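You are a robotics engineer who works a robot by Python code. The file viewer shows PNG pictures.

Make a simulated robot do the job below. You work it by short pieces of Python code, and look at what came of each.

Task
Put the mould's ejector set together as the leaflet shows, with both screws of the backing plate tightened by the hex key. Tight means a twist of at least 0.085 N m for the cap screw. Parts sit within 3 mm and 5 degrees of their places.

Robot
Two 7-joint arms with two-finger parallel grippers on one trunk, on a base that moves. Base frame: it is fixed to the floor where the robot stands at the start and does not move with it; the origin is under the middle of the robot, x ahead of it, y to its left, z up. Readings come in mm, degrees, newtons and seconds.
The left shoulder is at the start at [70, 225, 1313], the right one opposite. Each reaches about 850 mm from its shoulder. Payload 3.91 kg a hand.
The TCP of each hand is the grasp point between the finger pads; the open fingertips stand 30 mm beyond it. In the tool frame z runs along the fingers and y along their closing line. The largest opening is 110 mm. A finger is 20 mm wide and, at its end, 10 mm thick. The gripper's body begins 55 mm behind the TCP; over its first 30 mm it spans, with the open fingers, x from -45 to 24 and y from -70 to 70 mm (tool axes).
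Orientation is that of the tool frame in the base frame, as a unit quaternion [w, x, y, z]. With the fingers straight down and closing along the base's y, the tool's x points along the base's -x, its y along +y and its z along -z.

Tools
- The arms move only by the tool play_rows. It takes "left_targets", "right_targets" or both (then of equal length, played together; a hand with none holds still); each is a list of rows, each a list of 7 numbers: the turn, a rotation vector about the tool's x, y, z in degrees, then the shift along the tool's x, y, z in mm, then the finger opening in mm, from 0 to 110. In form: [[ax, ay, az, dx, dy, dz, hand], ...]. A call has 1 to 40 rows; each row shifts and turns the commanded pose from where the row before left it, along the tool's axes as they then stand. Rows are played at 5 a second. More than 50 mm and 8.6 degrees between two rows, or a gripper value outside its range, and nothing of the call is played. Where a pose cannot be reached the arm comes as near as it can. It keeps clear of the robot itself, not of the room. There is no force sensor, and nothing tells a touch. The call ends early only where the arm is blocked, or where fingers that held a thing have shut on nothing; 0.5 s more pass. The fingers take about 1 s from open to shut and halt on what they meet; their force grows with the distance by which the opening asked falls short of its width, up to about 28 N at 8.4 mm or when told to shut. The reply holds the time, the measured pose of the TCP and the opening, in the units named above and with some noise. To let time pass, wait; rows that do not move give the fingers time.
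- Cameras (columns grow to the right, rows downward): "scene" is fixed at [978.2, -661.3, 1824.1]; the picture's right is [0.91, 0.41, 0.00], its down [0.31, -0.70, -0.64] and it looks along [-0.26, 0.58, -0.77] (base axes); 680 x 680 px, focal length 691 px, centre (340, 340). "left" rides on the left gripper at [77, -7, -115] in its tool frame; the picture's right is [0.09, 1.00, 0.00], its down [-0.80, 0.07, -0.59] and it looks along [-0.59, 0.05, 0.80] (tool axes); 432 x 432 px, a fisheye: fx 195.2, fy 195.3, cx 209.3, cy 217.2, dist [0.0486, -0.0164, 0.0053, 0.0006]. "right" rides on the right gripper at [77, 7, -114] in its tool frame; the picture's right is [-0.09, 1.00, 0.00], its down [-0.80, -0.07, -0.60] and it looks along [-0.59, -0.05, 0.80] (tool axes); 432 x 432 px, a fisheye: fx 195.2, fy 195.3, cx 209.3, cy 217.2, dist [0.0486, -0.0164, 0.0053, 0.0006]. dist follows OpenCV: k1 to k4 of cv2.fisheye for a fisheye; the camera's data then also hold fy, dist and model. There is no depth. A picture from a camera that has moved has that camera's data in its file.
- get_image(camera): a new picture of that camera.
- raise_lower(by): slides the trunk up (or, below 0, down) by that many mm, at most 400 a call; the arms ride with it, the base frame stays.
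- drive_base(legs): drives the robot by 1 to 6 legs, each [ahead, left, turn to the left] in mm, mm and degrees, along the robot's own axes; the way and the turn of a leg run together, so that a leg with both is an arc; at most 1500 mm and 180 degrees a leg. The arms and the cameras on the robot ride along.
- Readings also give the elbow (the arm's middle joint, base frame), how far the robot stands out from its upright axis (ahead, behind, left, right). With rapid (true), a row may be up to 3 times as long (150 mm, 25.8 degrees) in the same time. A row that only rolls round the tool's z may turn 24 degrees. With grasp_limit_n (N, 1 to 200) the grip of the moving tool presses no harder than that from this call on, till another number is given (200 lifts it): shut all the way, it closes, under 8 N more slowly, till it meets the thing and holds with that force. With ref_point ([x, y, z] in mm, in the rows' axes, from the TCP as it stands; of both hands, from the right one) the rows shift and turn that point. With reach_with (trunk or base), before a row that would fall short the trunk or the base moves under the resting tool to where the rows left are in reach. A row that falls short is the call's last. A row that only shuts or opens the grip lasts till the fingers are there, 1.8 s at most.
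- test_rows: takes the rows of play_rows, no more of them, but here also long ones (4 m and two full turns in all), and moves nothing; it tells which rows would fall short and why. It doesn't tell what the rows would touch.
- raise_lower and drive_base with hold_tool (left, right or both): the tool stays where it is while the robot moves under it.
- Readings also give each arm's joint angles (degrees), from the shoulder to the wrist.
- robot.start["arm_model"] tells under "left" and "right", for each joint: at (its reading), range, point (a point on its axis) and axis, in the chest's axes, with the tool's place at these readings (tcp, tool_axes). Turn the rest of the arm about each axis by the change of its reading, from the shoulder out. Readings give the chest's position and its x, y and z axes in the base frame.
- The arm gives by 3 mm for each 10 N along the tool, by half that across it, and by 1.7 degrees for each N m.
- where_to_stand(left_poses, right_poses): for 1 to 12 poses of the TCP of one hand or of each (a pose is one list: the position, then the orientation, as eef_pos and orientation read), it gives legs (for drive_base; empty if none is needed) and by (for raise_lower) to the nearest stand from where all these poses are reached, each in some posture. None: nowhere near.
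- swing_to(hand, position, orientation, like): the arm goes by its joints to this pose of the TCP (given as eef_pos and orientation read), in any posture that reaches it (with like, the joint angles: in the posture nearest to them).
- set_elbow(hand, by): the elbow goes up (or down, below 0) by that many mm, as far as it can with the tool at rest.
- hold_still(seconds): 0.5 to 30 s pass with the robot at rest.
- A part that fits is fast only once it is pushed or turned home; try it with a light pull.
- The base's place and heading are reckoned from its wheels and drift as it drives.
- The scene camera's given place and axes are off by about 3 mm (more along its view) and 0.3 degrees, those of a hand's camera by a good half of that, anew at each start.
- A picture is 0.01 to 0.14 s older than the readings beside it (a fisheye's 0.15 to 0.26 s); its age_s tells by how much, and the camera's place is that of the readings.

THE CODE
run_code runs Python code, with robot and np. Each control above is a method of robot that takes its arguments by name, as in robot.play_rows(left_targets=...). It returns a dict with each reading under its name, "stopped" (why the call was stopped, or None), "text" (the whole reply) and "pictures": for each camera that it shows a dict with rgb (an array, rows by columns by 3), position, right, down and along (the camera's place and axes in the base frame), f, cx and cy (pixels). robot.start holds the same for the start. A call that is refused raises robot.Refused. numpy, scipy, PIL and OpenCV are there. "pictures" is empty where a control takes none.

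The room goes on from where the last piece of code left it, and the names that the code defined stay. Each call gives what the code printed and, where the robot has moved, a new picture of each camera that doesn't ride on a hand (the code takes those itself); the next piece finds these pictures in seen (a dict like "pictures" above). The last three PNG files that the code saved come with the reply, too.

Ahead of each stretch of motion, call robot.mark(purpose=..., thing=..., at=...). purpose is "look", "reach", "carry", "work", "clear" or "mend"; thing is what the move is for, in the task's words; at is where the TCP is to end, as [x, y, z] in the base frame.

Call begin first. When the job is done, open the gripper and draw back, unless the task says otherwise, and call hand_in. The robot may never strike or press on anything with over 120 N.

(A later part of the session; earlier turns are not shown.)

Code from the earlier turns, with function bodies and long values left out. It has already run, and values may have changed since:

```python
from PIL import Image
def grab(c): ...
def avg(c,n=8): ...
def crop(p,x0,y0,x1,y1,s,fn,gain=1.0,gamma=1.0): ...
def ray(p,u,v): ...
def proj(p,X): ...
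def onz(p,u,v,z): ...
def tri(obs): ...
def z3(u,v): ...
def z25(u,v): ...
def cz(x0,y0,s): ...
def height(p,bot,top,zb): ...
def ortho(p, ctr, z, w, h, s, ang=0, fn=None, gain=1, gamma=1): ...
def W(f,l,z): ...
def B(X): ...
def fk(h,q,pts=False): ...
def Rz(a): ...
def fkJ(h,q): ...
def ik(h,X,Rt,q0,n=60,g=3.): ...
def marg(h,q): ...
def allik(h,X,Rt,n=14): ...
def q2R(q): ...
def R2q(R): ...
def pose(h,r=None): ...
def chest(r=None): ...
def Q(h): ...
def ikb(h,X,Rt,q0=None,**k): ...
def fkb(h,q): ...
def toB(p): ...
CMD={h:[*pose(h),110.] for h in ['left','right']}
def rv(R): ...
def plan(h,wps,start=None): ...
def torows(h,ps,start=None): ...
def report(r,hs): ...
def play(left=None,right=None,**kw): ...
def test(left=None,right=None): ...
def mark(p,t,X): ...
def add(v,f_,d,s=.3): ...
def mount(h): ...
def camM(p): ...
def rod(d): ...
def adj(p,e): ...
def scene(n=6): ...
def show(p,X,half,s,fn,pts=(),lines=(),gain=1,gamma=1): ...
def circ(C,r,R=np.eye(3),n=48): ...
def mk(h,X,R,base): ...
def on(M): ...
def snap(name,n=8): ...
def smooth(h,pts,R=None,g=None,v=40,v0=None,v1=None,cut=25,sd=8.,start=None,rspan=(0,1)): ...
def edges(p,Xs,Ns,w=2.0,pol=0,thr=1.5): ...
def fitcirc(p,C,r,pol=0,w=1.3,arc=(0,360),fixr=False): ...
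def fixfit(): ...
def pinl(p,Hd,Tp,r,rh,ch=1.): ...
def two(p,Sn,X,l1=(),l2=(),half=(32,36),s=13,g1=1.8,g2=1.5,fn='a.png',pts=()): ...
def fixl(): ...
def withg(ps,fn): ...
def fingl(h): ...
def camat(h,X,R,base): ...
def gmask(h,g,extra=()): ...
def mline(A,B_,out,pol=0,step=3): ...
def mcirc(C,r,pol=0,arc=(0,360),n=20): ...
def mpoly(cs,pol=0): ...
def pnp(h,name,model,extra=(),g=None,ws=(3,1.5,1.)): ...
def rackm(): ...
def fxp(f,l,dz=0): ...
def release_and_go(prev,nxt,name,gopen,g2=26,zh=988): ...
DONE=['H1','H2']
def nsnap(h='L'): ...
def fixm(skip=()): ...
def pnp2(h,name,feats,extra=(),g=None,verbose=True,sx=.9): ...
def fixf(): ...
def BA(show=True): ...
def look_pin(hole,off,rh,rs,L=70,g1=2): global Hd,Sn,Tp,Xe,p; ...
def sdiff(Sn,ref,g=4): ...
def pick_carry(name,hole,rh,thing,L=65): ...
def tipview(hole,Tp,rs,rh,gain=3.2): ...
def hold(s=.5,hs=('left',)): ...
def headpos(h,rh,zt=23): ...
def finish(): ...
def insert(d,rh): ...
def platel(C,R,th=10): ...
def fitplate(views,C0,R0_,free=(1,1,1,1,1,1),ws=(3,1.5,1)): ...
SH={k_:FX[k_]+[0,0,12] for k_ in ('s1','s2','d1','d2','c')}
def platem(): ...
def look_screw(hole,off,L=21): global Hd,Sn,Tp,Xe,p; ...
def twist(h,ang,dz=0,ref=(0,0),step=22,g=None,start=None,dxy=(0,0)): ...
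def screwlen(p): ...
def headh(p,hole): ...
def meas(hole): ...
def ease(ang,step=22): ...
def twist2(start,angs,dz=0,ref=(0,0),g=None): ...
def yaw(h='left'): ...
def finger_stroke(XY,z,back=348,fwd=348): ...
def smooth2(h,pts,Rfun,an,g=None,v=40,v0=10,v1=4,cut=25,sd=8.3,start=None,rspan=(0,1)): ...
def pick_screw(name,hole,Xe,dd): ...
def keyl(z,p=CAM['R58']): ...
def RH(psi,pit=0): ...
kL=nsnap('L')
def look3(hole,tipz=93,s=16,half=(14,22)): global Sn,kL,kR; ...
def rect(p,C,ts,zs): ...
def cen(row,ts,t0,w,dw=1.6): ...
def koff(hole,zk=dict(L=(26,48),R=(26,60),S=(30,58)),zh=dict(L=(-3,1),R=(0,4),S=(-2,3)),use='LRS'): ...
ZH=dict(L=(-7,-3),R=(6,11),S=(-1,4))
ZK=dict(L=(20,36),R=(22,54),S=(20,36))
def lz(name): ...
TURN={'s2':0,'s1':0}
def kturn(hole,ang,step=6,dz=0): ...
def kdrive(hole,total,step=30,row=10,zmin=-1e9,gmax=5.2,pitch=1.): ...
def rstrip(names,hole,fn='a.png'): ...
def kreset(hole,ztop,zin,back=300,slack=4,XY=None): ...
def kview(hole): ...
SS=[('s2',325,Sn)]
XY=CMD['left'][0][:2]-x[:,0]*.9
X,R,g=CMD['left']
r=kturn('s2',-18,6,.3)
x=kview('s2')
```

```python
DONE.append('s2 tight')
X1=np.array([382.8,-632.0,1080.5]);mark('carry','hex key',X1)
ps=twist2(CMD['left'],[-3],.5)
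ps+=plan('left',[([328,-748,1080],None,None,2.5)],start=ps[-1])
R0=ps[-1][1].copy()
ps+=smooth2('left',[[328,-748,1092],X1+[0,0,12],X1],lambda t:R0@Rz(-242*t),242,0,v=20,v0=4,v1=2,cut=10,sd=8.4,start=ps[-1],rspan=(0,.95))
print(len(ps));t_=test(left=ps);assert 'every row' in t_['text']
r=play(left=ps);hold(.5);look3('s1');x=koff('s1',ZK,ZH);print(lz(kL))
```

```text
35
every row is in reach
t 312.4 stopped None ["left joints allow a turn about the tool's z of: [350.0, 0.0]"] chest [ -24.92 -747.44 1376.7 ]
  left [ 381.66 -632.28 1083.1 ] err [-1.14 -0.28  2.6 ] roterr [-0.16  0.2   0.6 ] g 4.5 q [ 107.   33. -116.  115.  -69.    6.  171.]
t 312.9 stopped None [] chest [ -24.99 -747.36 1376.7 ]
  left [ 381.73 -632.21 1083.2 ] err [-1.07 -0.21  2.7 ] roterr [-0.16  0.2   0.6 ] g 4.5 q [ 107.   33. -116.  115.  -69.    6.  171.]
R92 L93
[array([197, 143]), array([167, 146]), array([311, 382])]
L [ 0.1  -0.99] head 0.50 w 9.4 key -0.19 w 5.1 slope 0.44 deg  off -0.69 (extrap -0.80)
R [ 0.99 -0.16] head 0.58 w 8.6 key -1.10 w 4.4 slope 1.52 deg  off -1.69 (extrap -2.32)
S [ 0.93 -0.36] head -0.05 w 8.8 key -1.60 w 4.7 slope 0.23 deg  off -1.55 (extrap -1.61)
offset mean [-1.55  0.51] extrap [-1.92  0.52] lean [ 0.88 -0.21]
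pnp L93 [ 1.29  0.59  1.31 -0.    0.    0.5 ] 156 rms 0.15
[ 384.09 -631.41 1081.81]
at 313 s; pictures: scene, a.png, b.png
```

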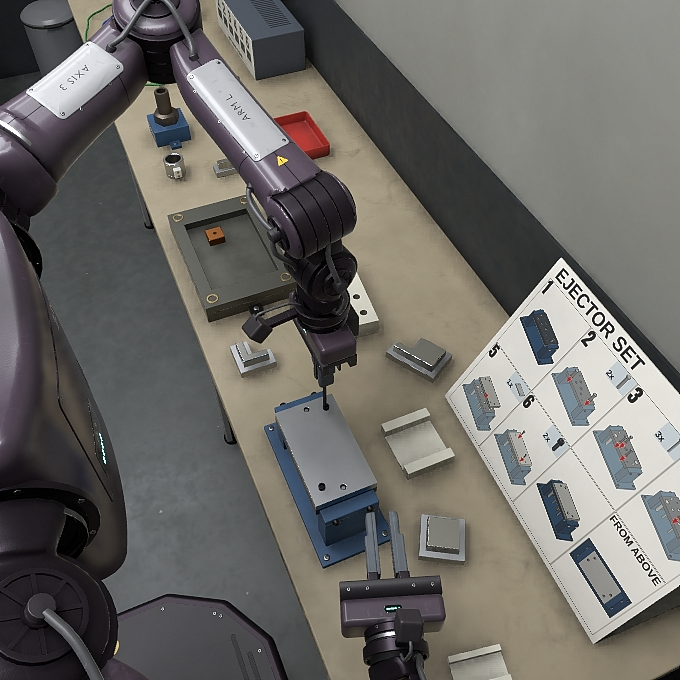

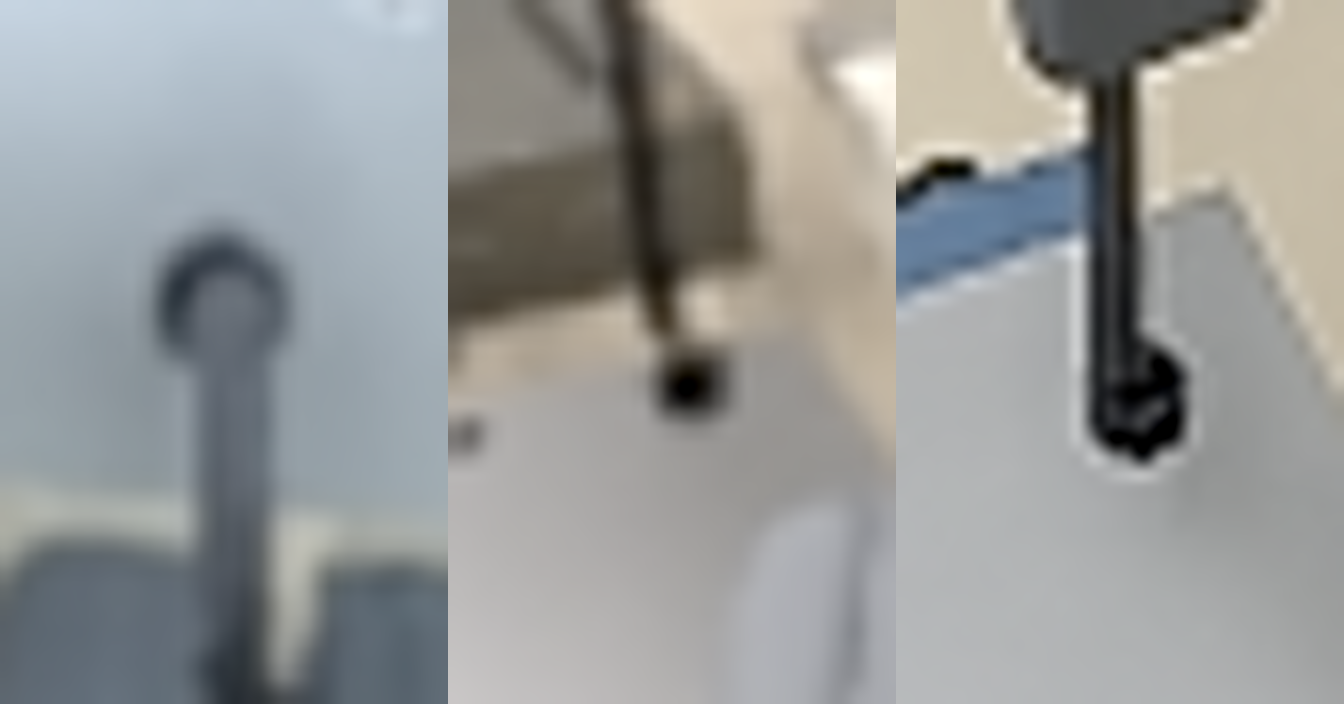

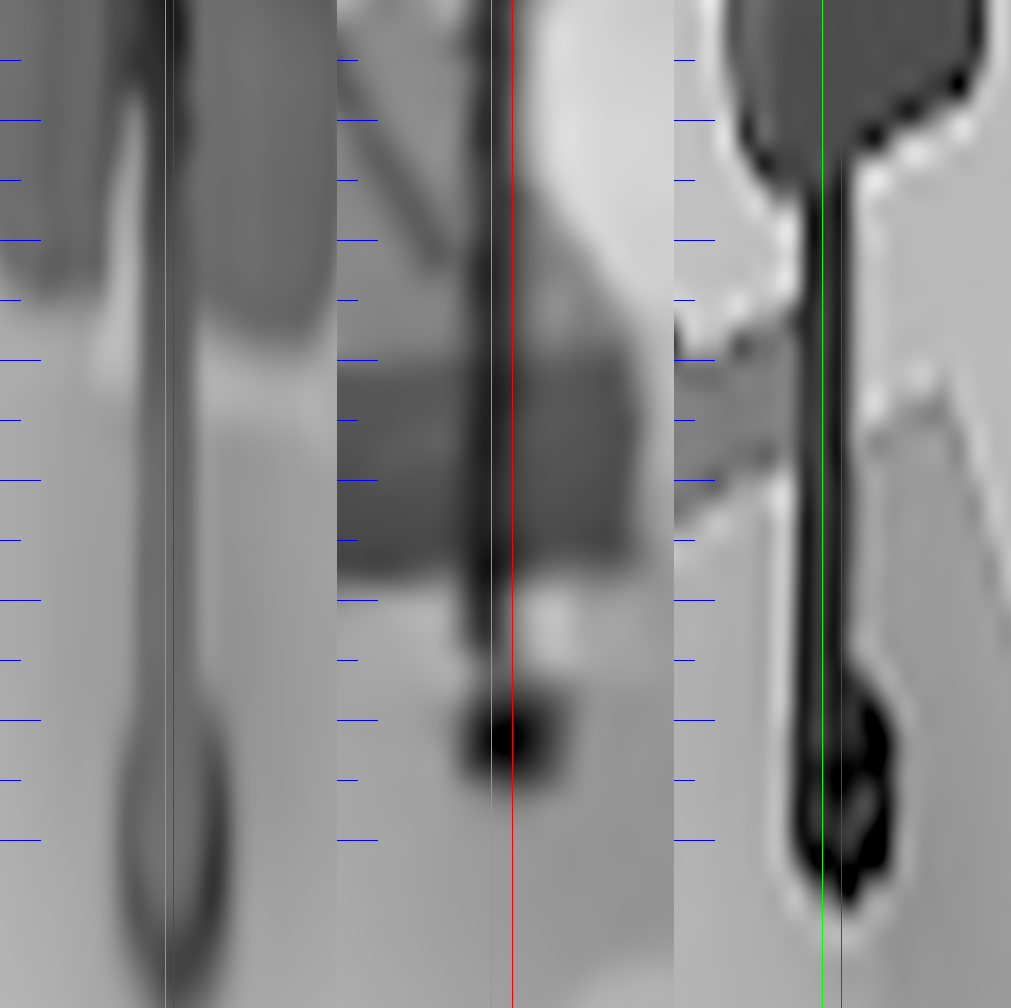

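```python
X1=np.array([384.45,-632.5,1078.3]);mark('carry','hex key',X1)
r=play(left=plan('left',[(X1,None,None,1.5)]));hold(.5);look3('s1');x=koff('s1',ZK,ZH);print(lz(kL))
```

```text
t 313.5 stopped None ["left joints allow a turn about the tool's z of: [350.0, 0.0]"] chest [ -24.92 -747.44 1376.7 ]
  left [ 386.17 -632.75 1081.5 ] err [ 1.72 -0.25  3.2 ] roterr [-0.16  0.2   0.6 ] g 4.5 q [ 107.   33. -116.  114.  -69.    6.  170.]
t 314.0 stopped None [] chest [ -24.99 -747.36 1376.7 ]
  left [ 385.75 -632.73 1081.5 ] err [ 1.3  -0.23  3.2 ] roterr [-0.16  0.2   0.6 ] g 4.5 q [ 107.   33. -116.  114.  -69.    6.  170.]
R94 L95
[array([198, 143]), array([167, 146]), array([311, 382])]
L [ 0.11 -0.99] head 0.47 w 9.0 key 0.51 w 4.9 slope 0.30 deg  off 0.04 (extrap -0.04)
R [ 0.99 -0.16] head 0.67 w 8.6 key 1.58 w 4.8 slope 1.54 deg  off 0.91 (extrap 0.26)
S [ 0.93 -0.36] head -0.04 w 8.8 key 1.12 w 4.5 slope 0.60 deg  off 1.16 (extrap 1.01)
offset mean [1.09 0.05] extrap [0.65 0.02] lean [ 1.11 -0.08]
pnp L95 [ 2.38  0.6   1.29 -0.02 -0.    0.53] 157 rms 0.15
[ 386.83 -631.9  1079.59]
at 314 s; pictures: scene, a.png, b.png
```

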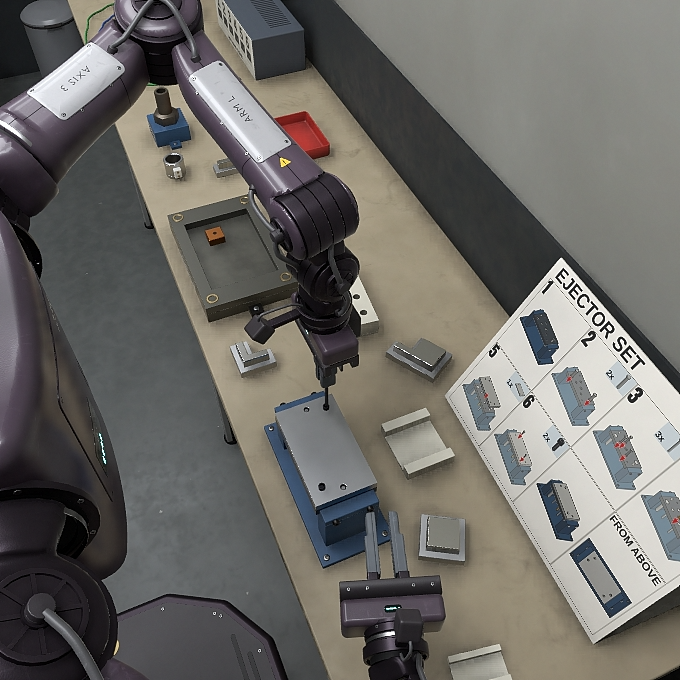

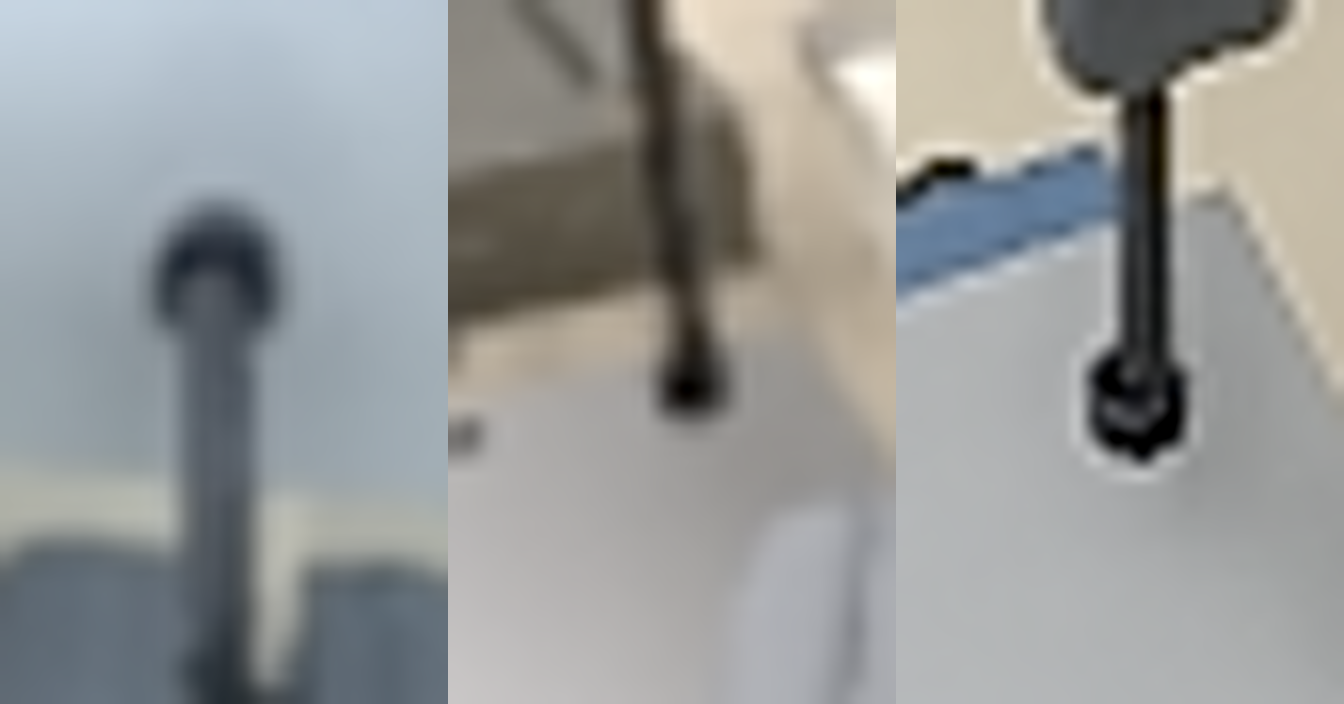

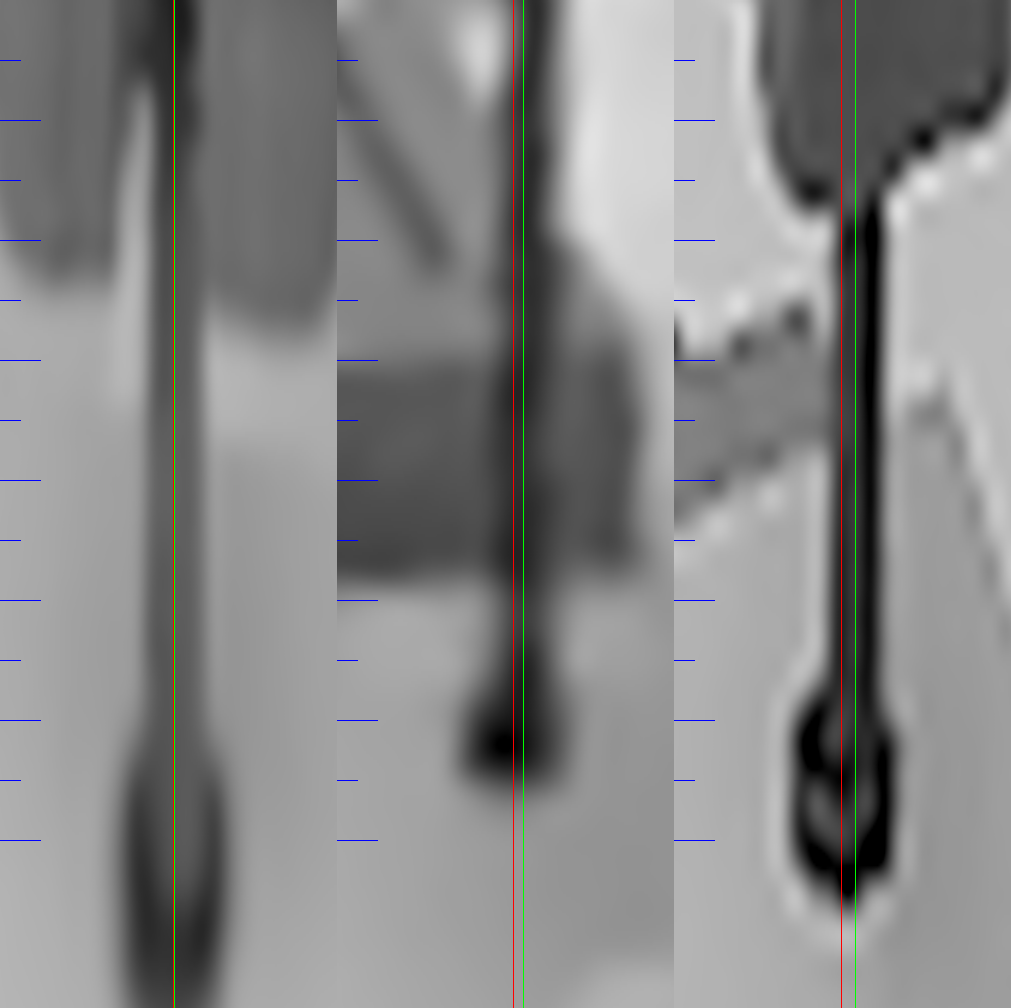

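```python
X1=np.array([383.8,-632.5,1074.4]);mark('work','cap screw',X1)
ps=plan('left',[(X1+[0,0,3],None,None,2),(X1,None,None,1.5)])
ps+=twist2(ps[-1],np.linspace(0,70,11)[1:],-.2)
r=play(left=ps);TURN['s1']=70;x=kview('s1')
```

```text
t 317.2 stopped None ["left joints allow a turn about the tool's z of: [280.0, -70.0]"] chest [ -24.78 -747.3  1375.5 ]
  left [ 383.97 -632.87 1078.6 ] err [ 0.17 -0.37  4.4 ] roterr [0.   0.   0.33] g 4.5 q [ 113.   29. -124.  115.  -62.    9.  102.]
t 317.7 stopped None [] chest [ -24.72 -747.52 1375.5 ]
  left [ 383.97 -632.87 1078.6 ] err [ 0.17 -0.37  4.4 ] roterr [0.   0.   0.33] g 4.5 q [ 113.   29. -124.  115.  -62.    9.  102.]
R96 L97
[array([198, 143]), array([167, 146]), array([311, 382])]
L [-0.89 -0.45] head 1.30 w 8.8 key 1.14 w 4.9 slope 0.33 deg  off -0.16 (extrap -0.24)
R [ 0.99 -0.16] head 0.78 w 8.8 key 0.90 w 4.8 slope 0.89 deg  off 0.11 (extrap -0.26)
S [ 0.93 -0.36] head -0.04 w 8.9 key 0.16 w 4.9 slope 1.09 deg  off 0.20 (extrap -0.07)
offset mean [ 0.17 -0.01] extrap [-0.02  0.47] lean [ 0.54 -1.76]
pnp L97 [ 1.25 -0.19  2.57 -0.   -0.01  0.24] 93 rms 0.16
turned 70 yaw -70.0 z read 1076.1 pnp 1076.77 cmd [ 383.8 -632.5 1074.2]
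at 318 s; pictures: scene, a.png
```

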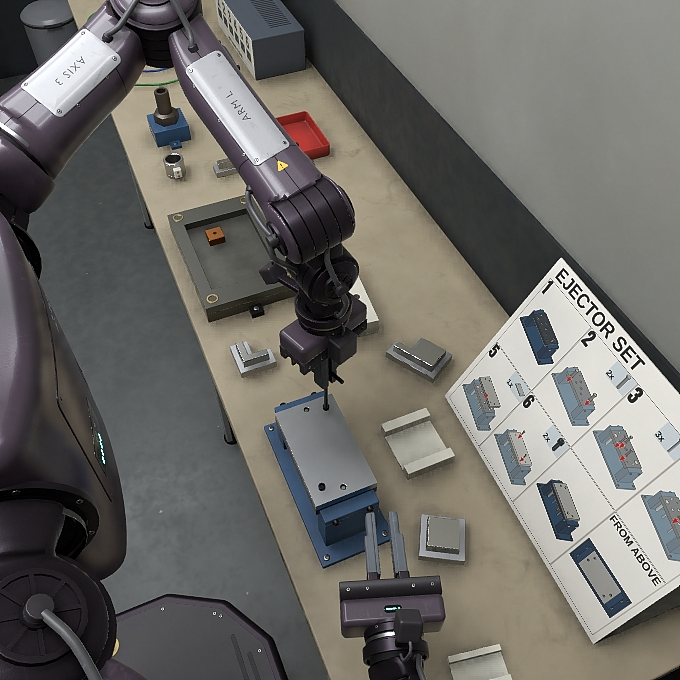

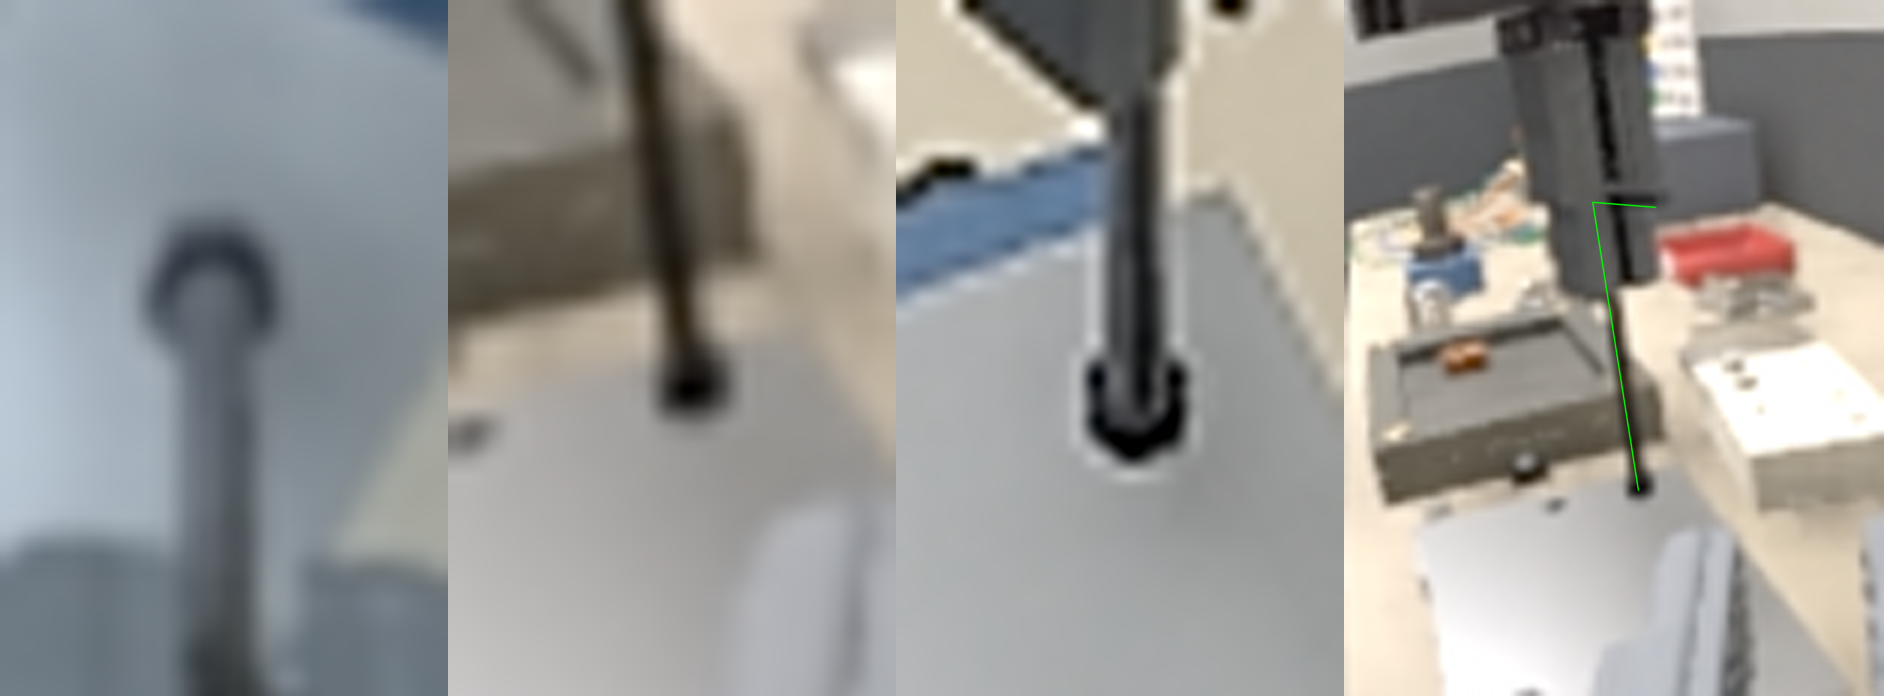

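```python
mark('work','cap screw',CMD['left'][0]-[0,0,.8])
r=kturn('s1',140,10,-.8);x=kview('s1')
```

```text
t 320.8 stopped None ["left joints allow a turn about the tool's z of: [140.0, -210.0]"] chest [ -26.31 -748.44 1378.5 ]
  left [ 384.13 -632.59 1078.5 ] err [ 0.33 -0.09  5.1 ] roterr [-0.07 -0.09  0.53] g 4.5 q [ 117.   27. -128.  116.  -57.   11.  -36.]
t 321.3 stopped None [] chest [ -26.32 -748.59 1378.5 ]
  left [ 384.13 -632.59 1078.5 ] err [ 0.33 -0.09  5.1 ] roterr [-0.07 -0.09  0.42] g 4.5 q [ 117.   27. -128.  116.  -57.   11.  -36.]
R98 L99
[array([195, 143]), array([167, 146]), array([311, 382])]
L [0.43 0.9 ] head -2.40 w 8.7 key -2.55 w 4.7 slope 0.31 deg  off -0.15 (extrap -0.23)
R [ 0.99 -0.16] head 0.81 w 8.7 key 0.50 w 4.5 slope -0.39 deg  off -0.30 (extrap -0.14)
S [ 0.93 -0.36] head -0.04 w 8.9 key -0.13 w 5.2 slope -4.43 deg  off -0.10 (extrap 0.99)
offset mean [-0.23 -0.08] extrap [ 0.31 -0.52] lean [-2.06  1.79]
pnp L99 [-0.08  2.31  2.61  0.01 -0.02  0.41] 134 rms 0.15
turned 210 yaw 150.0 z read 1076.0 pnp 1076.01 cmd [ 383.8 -632.5 1073.4]
at 321 s; pictures: scene, a.png
```

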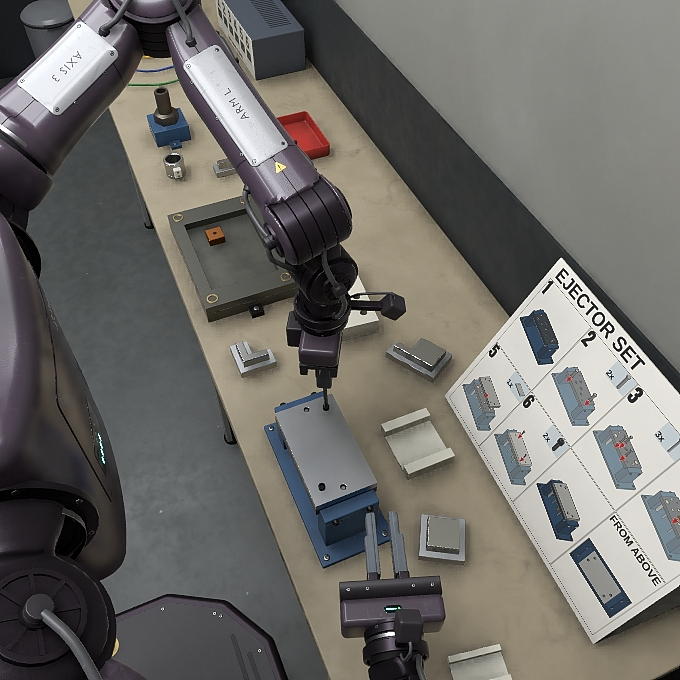

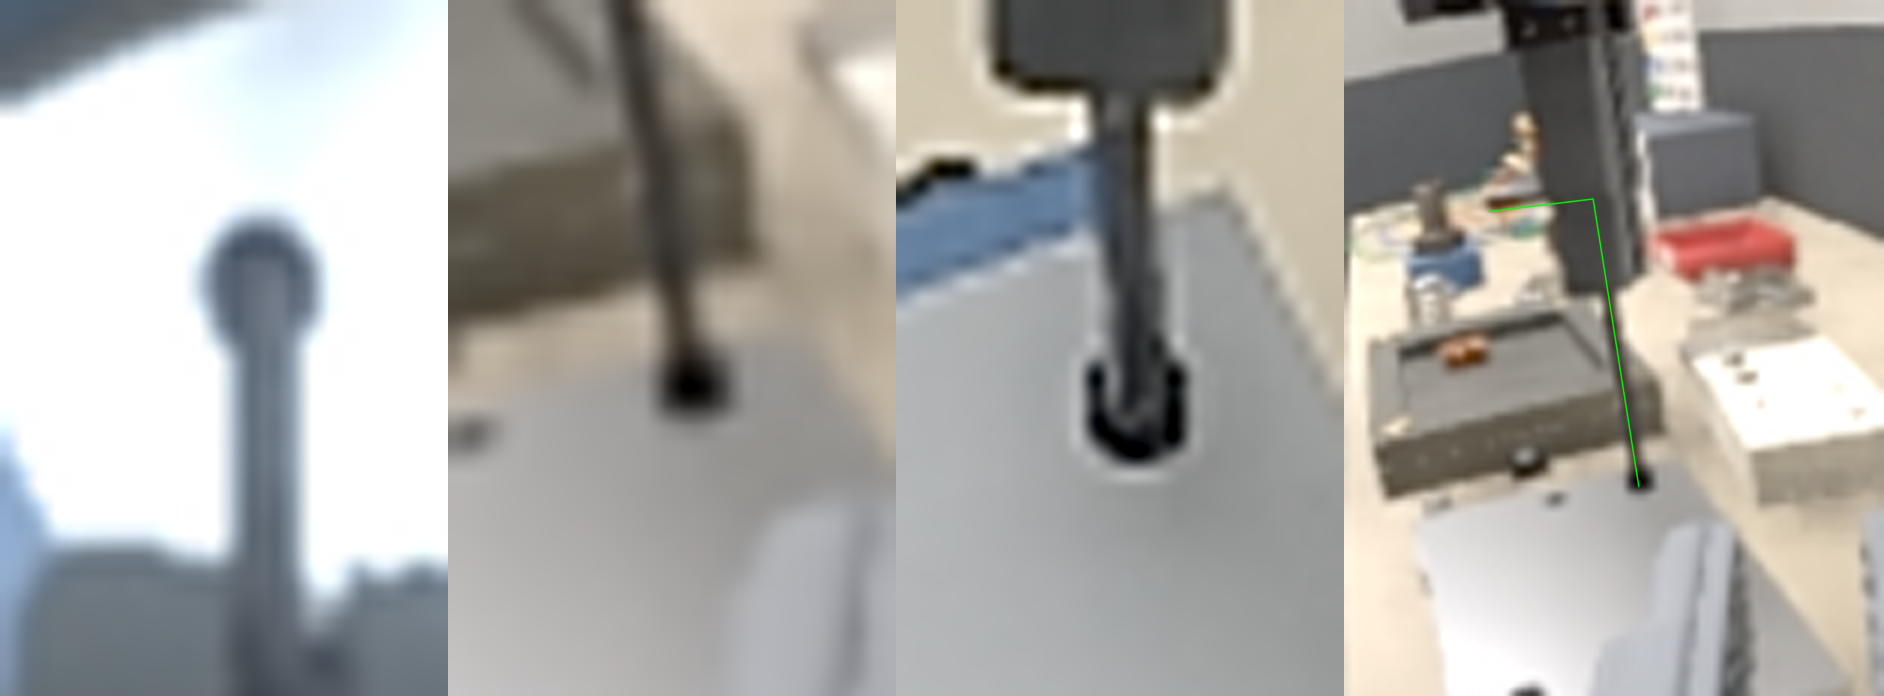

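```python
r=kdrive('s1',130,step=44,row=11,gmax=5.0);x=kview('s1')
def hs_(hole,L_):
    Image.fromarray(np.hstack([show(p,SH[hole]+[0,0,5],(8,9),20,None,gain=1.3,gamma=.7,lines=[circ(SH[hole],4.7)]) for p in L_])).save('e.png')
hs_('s1',[s[2] for s in SS[-4:]])
```

```text
t 322.5 stopped None ["left joints allow a turn about the tool's z of: [100.0, -260.0]"] chest [ -26.32 -748.73 1378.2 ]
  left [ 384.22 -632.1  1078.4 ] err [0.42 0.4  5.12] roterr [-0.2  -0.11  0.46] g 4.5 q [ 118.   27. -130.  116.  -56.   11.  -79.]
t 323.7 stopped None ["left joints allow a turn about the tool's z of: [50.0, -300.0]"] chest [ -24.84 -747.09 1376.5 ]
  left [ 384.41 -632.6  1078.3 ] err [ 0.61 -0.1   5.14] roterr [ 0.13 -0.1   0.65] g 4.5 q [ 117.   27. -129.  116.  -57.   11. -123.]
t 324.9 stopped None ["left joints allow a turn about the tool's z of: [10.0, -340.0]"] chest [ -24.56 -747.1  1376.4 ]
  left [ 385.19 -632.56 1078.9 ] err [ 1.39 -0.06  5.86] roterr [ 0.08 -0.14  0.43] g 4.5 q [ 121.   24. -133.  116.  -52.   13. -164.]
t 325.4 stopped None [] chest [ -24.56 -747.1  1376.4 ]
  left [ 385.11 -632.63 1078.9 ] err [ 1.31 -0.13  5.86] roterr [ 0.22 -0.05  0.27] g 4.5 q [ 121.   24. -133.  116.  -52.   13. -164.]
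R100 L101
[array([197, 145]), array([167, 146]), array([311, 382])]
L [ 0.44 -0.9 ] head -0.09 w 9.2 key -0.08 w 4.8 slope 0.48 deg  off 0.00 (extrap -0.12)
R [ 0.99 -0.16] head 0.73 w 8.7 key 0.79 w 4.6 slope 1.39 deg  off 0.07 (extrap -0.51)
S [ 0.93 -0.36] head -0.06 w 8.9 key 0.83 w 4.8 slope 0.18 deg  off 0.89 (extrap 0.85)
offset mean [0.48 0.1 ] extrap [ 0.1  -0.03] lean [0.89 0.08]
pnp L101 [ 2.86  1.18  3.63  0.01 -0.02  0.19] 156 rms 0.15
turned 340 yaw 20.0 z read 1076.4 pnp 1076.67 cmd [ 383.8  -632.5  1073.04]
at 325 s; pictures: scene, a.png, e.png
```

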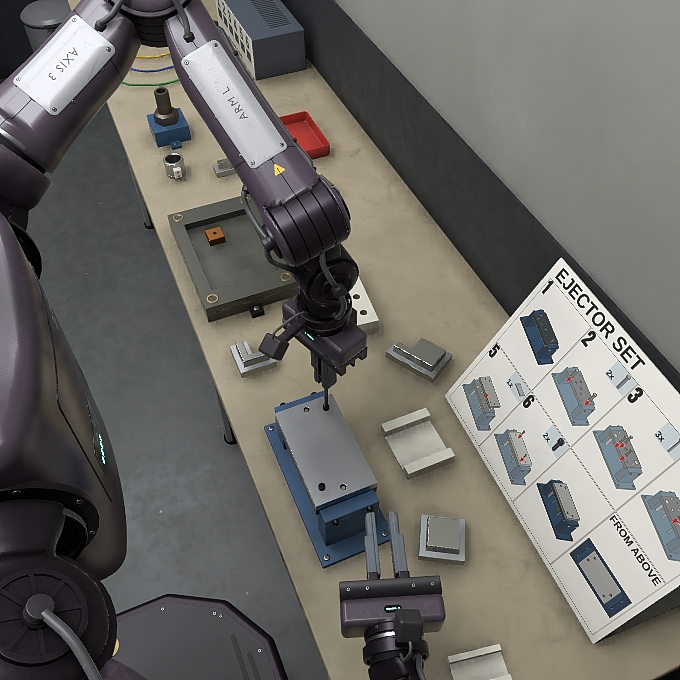

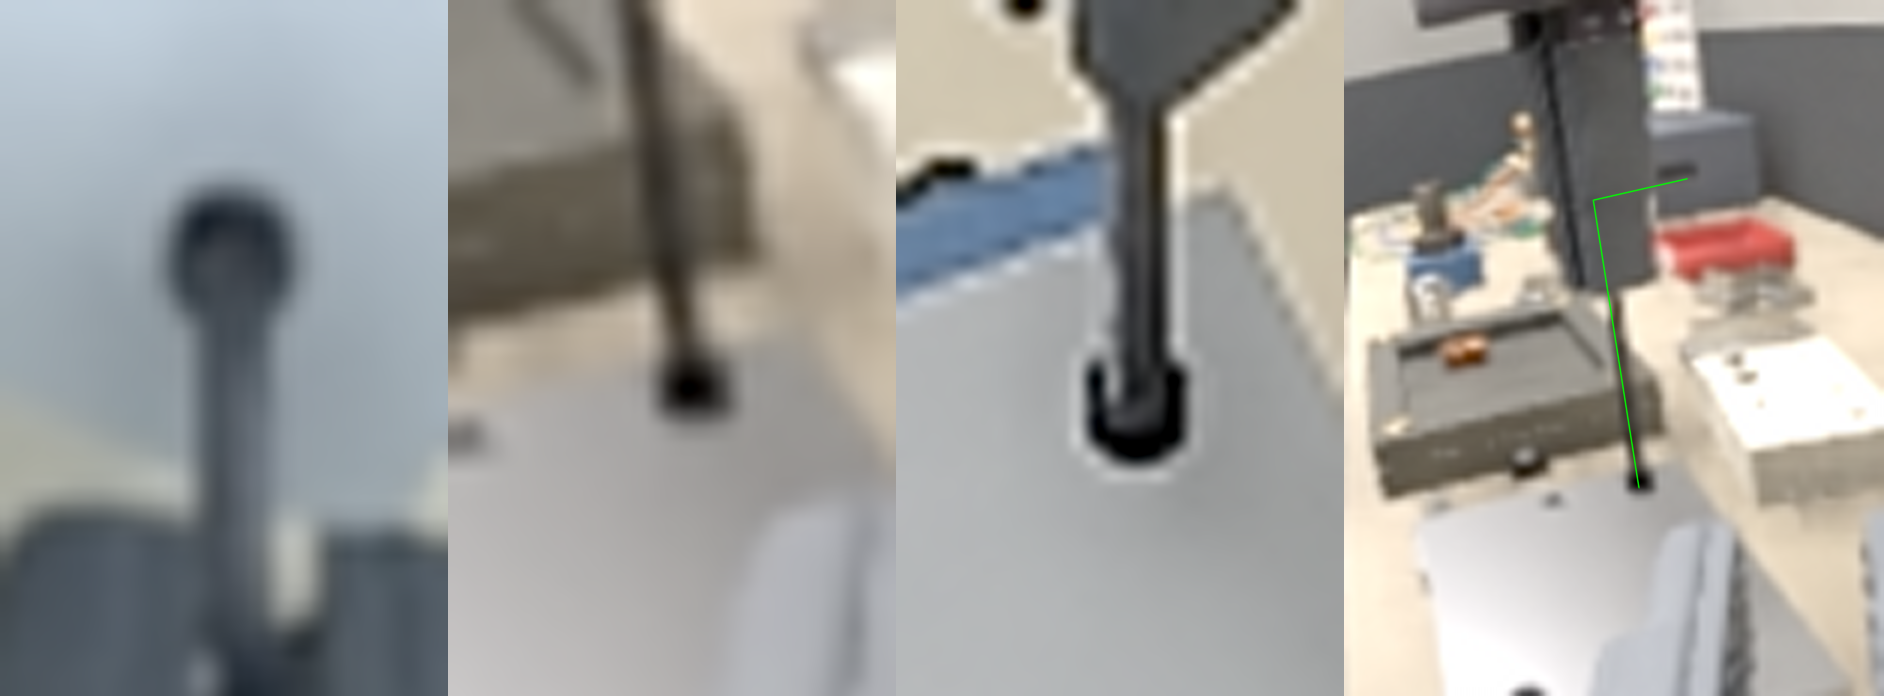

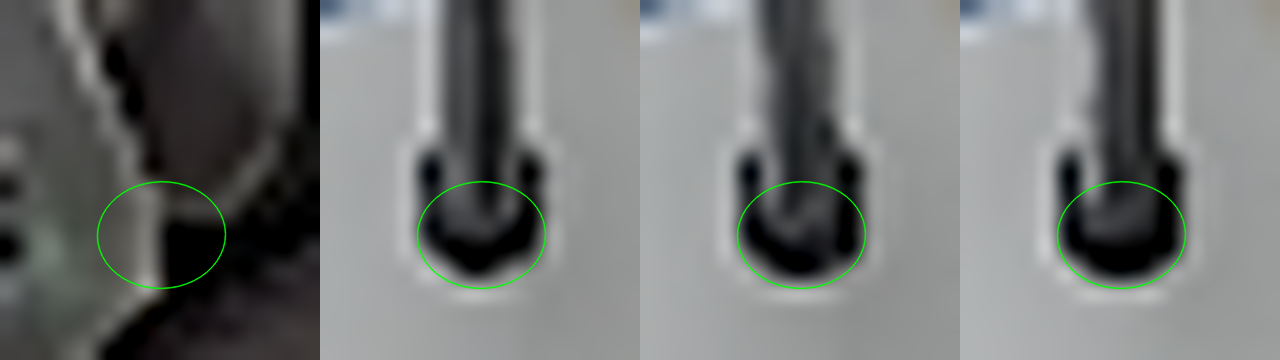

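```python
mark('work','cap screw',[383.7,-632.5,1073])
ps=plan('left',[([383.7,-632.5,1080],None,None,3.5)])
ps+=twist2(ps[-1],ease(-330,23))
ps+=plan('left',[([383.7,-632.5,1077.8],None,None,1.2)],start=ps[-1])
r=play(left=ps);x=kview('s1')
```

```text
t 329.9 stopped None ["left joints allow a turn about the tool's z of: [340.0, -10.0]"] chest [ -25.12 -748.7  1378.4 ]
  left [ 384.63 -634.17 1081.5 ] err [ 0.93 -1.67  3.7 ] roterr [0.01 0.26 0.51] g 4.5 q [ 104.   33. -113.  114.  -71.    5.  160.]
t 330.4 stopped None [] chest [ -25.12 -748.7  1378.4 ]
  left [ 384.63 -634.17 1081.6 ] err [ 0.93 -1.67  3.8 ] roterr [0.   0.   0.26] g 4.5 q [ 104.   33. -113.  114.  -71.    5.  159.]
R102 L103
[array([198, 143]), array([167, 146]), array([311, 382])]
L [-0.06 -1.  ] head 0.66 w 9.3 key 0.68 w 4.9 slope 0.28 deg  off 0.01 (extrap -0.06)
R [ 0.99 -0.16] head 0.56 w 8.6 key 0.38 w 4.7 slope 1.23 deg  off -0.18 (extrap -0.70)
S [ 0.93 -0.36] head -0.02 w 8.9 key -0.12 w 4.7 slope 0.99 deg  off -0.10 (extrap -0.34)
offset mean [-0.15 -0.01] extrap [-0.53  0.05] lean [ 1.07 -0.32]
pnp L103 [ 2.17  0.42  0.89  0.01 -0.    0.19] 153 rms 0.15
turned 340 yaw -10.0 z read 1079.1 pnp 1078.69 cmd [ 383.7 -632.5 1077.8]
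at 330 s; pictures: scene, a.png
```

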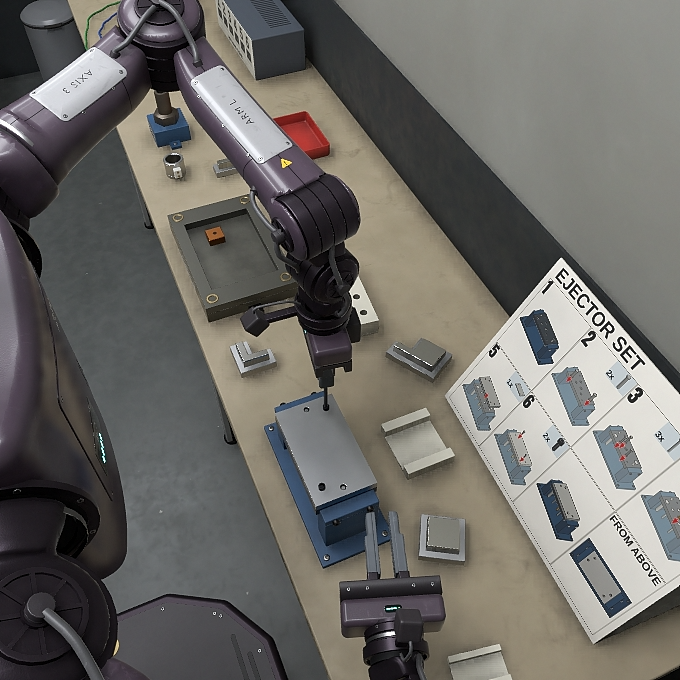

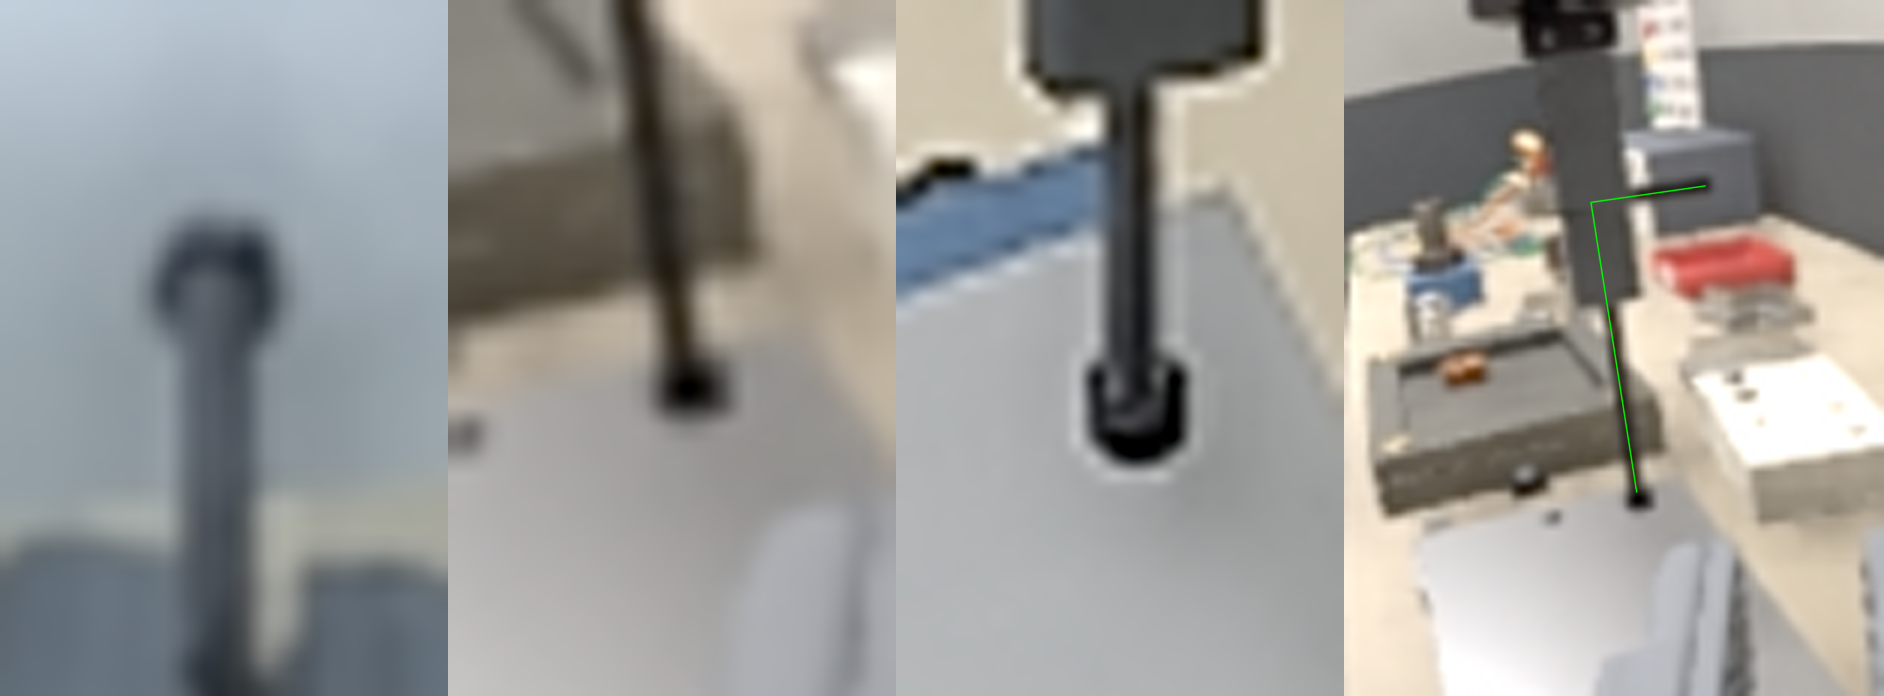

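```python
r=play(left=plan('left',[([383.9,-632.5,1072.4],None,None,1.1)]));x=kview('s1')
```

```text
t 331.6 stopped None ["left joints allow a turn about the tool's z of: [340.0, -10.0]"] chest [ -25.12 -748.7  1378.3 ]
  left [ 384.05 -632.66 1075.  ] err [ 0.15 -0.16  2.6 ] roterr [ 0.05 -0.16  0.26] g 4.5 q [ 104.   33. -113.  114.  -71.    4.  159.]
t 332.1 stopped None [] chest [ -24.98 -748.71 1378.4 ]
  left [ 383.98 -632.73 1075.  ] err [ 0.08 -0.23  2.6 ] roterr [ 0.05 -0.16  0.26] g 4.5 q [ 104.   33. -114.  114.  -71.    4.  159.]
R104 L105
[array([198, 145]), array([167, 146]), array([311, 382])]
L [-0.06 -1.  ] head 0.96 w 9.6 key 0.68 w 4.9 slope 0.39 deg  off -0.29 (extrap -0.38)
R [ 0.99 -0.16] head 0.59 w 8.5 key 0.87 w 4.7 slope 0.73 deg  off 0.28 (extrap -0.03)
S [ 0.93 -0.36] head -0.03 w 8.9 key 0.31 w 5.4 slope 1.62 deg  off 0.34 (extrap -0.05)
offset mean [0.39 0.25] extrap [0.06 0.38] lean [ 1.06 -0.54]
pnp L105 [ 2.52  0.7   1.58  0.01 -0.01  0.21] 152 rms 0.17
turned 340 yaw -10.0 z read 1072.5 pnp 1073.98 cmd [ 383.9 -632.5 1072.4]
at 332 s; pictures: scene, a.png
```

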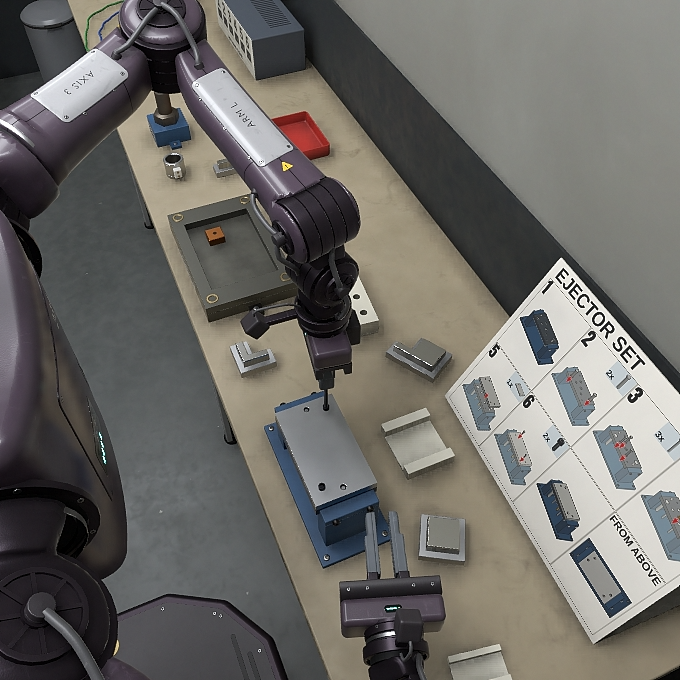

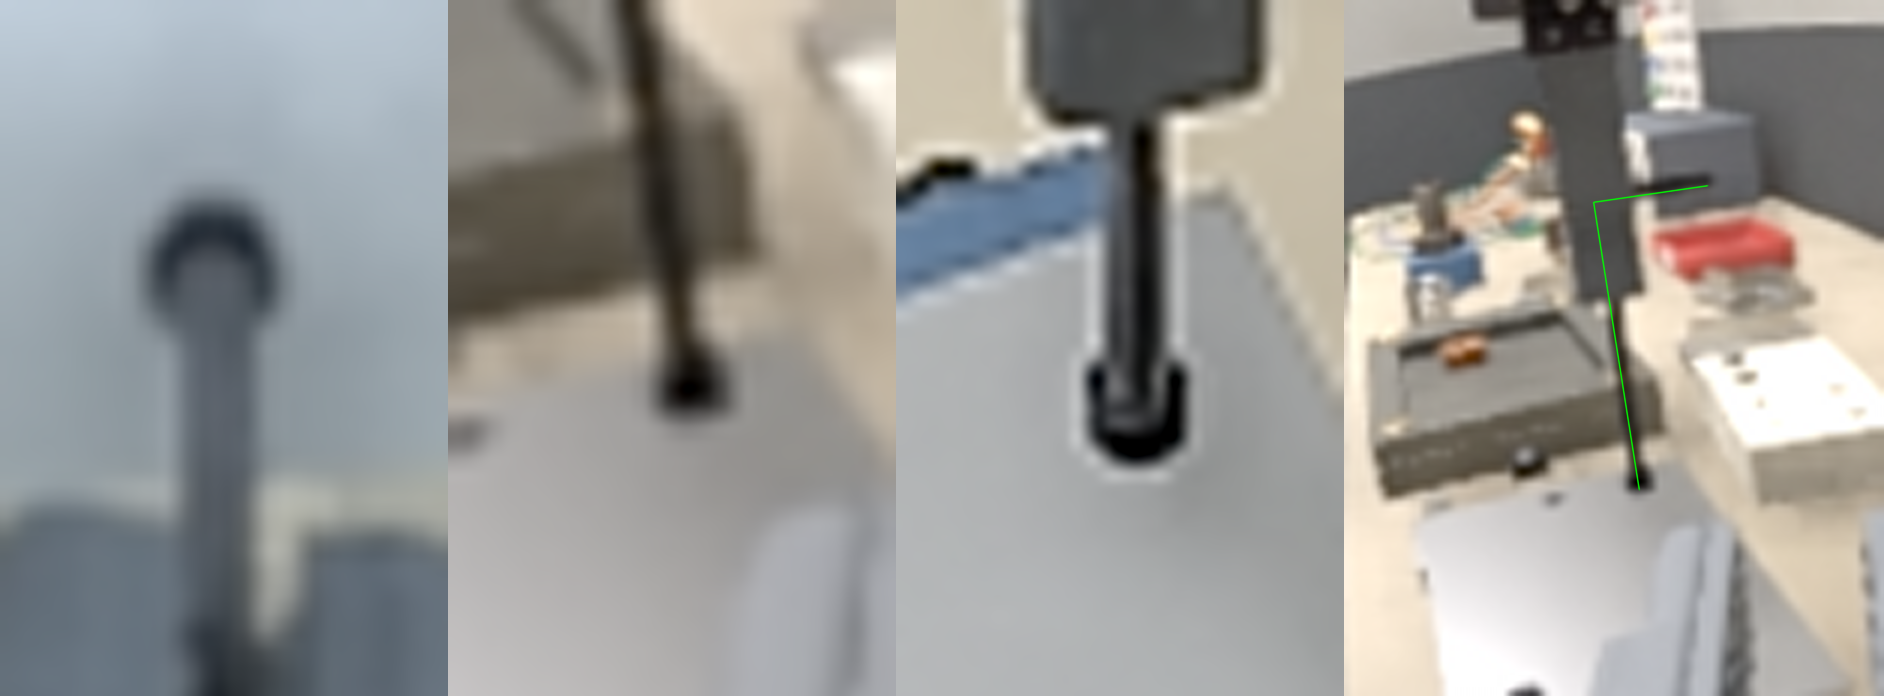

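```python
mark('work','cap screw',[383.9,-632.5,1071.3])
r=kturn('s1',60,10,-.6)
if r['left_grip_width']<5.0: r=kdrive('s1',270,step=22.5,row=11.3,gmax=5.0)
x=kview('s1')
```

```text
t 333.8 stopped None ["left joints allow a turn about the tool's z of: [280.0, -70.0]"] chest [ -24.7  -748.86 1378.5 ]
  left [ 384.18 -633.09 1075.1 ] err [ 0.28 -0.59  3.3 ] roterr [ 0.06 -0.1   0.44] g 4.5 q [ 109.   31. -119.  115.  -66.    6.  101.]
t 334.5 stopped None ["left joints allow a turn about the tool's z of: [260.0, -100.0]"] chest [ -25.41 -748.98 1378.2 ]
  left [ 383.5  -632.21 1075.5 ] err [-0.4   0.29  3.76] roterr [-0.28 -0.23  0.28] g 4.5 q [ 111.   31. -122.  115.  -64.    7.   79.]
t 335.5 stopped None ["left joints allow a turn about the tool's z of: [240.0, -120.0]"] chest [ -25.55 -748.83 1378.2 ]
  left [ 383.63 -632.5  1075.4 ] err [-0.27 -0.    3.72] roterr [-0.23 -0.04  0.38] g 4.5 q [ 113.   29. -124.  115.  -61.    9.   57.]
t 336.2 stopped None ["left joints allow a turn about the tool's z of: [210.0, -140.0]"] chest [ -24.55 -746.96 1377.9 ]
  left [ 383.47 -632.92 1075.4 ] err [-0.43 -0.42  3.79] roterr [ 0.11 -0.12  0.52] g 4.5 q [ 116.   28. -127.  115.  -58.   10.   36.]
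t 336.9 stopped None ["left joints allow a turn about the tool's z of: [190.0, -160.0]"] chest [ -24.57 -747.38 1377.9 ]
  left [ 383.14 -632.55 1075.3 ] err [-0.76 -0.05  3.75] roterr [-0.08 -0.33  0.37] g 4.5 q [ 117.   27. -129.  116.  -56.   10.   14.]
t 337.6 stopped None ["left joints allow a turn about the tool's z of: [170.0, -190.0]"] chest [ -24.55 -746.96 1378.  ]
  left [ 384.14 -632.31 1075.4 ] err [0.24 0.19 3.91] roterr [ 0.01 -0.26  0.38] g 4.5 q [ 118.   26. -130.  116.  -56.   11.   -8.]
t 338.3 stopped None ["left joints allow a turn about the tool's z of: [150.0, -210.0]"] chest [ -25.17 -748.35 1377.9 ]
  left [ 384.35 -632.25 1075.3 ] err [0.45 0.25 3.87] roterr [ 0.09 -0.07  0.54] g 4.5 q [ 117.   26. -129.  116.  -57.   11.  -30.]
t 339.2 stopped None ["left joints allow a turn about the tool's z of: [120.0, -230.0]"] chest [ -24.69 -748.58 1377.4 ]
  left [ 384.54 -632.89 1074.3 ] err [ 0.64 -0.39  2.94] roterr [ 0.24 -0.09  0.66] g 4.9 q [ 116.   27. -128.  115.  -58.   10.  -53.]
t 339.9 stopped None ["left joints allow a turn about the tool's z of: [100.0, -250.0]"] chest [ -25.14 -749.27 1379.  ]
  left [ 384.92 -634.04 1076.5 ] err [ 1.02 -1.54  5.2 ] roterr [ 0.3  -0.49  0.55] g 7.4 q [ 116.   27. -129.  116.  -57.   10.  -75.]
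BREAK
t 340.4 stopped None [] chest [ -25.2  -749.05 1379.  ]
  left [ 384.86 -633.68 1076.5 ] err [ 0.96 -1.18  5.2 ] roterr [ 0.14 -0.45  0.55] g 7.4 q [ 116.   27. -129.  116.  -57.   10.  -75.]
R106 L107
[array([195, 145]), array([167, 146]), array([311, 382])]
L [0.91 0.41] head -2.71 w 8.5 key -2.08 w 5.2 slope 1.48 deg  off 0.63 (extrap 0.27)
R [ 0.99 -0.16] head 0.56 w 8.5 key 0.03 w 4.3 slope 1.70 deg  off -0.53 (extrap -1.24)
S [ 0.93 -0.36] head -0.05 w 8.9 key 0.22 w 5.3 slope -0.51 deg  off 0.27 (extrap 0.39)
offset mean [0.15 0.82] extrap [-0.21  0.45] lean [1.05 1.98]
pnp L107 [ 1.44  1.03 -0.12  0.06 -0.11  0.72] 139 rms 0.14
turned 580.0 yaw 110.0 z read 1074.0 pnp 1071.18 cmd [ 383.9 -632.5 1071.3]
at 340 s; pictures: scene, a.png
```

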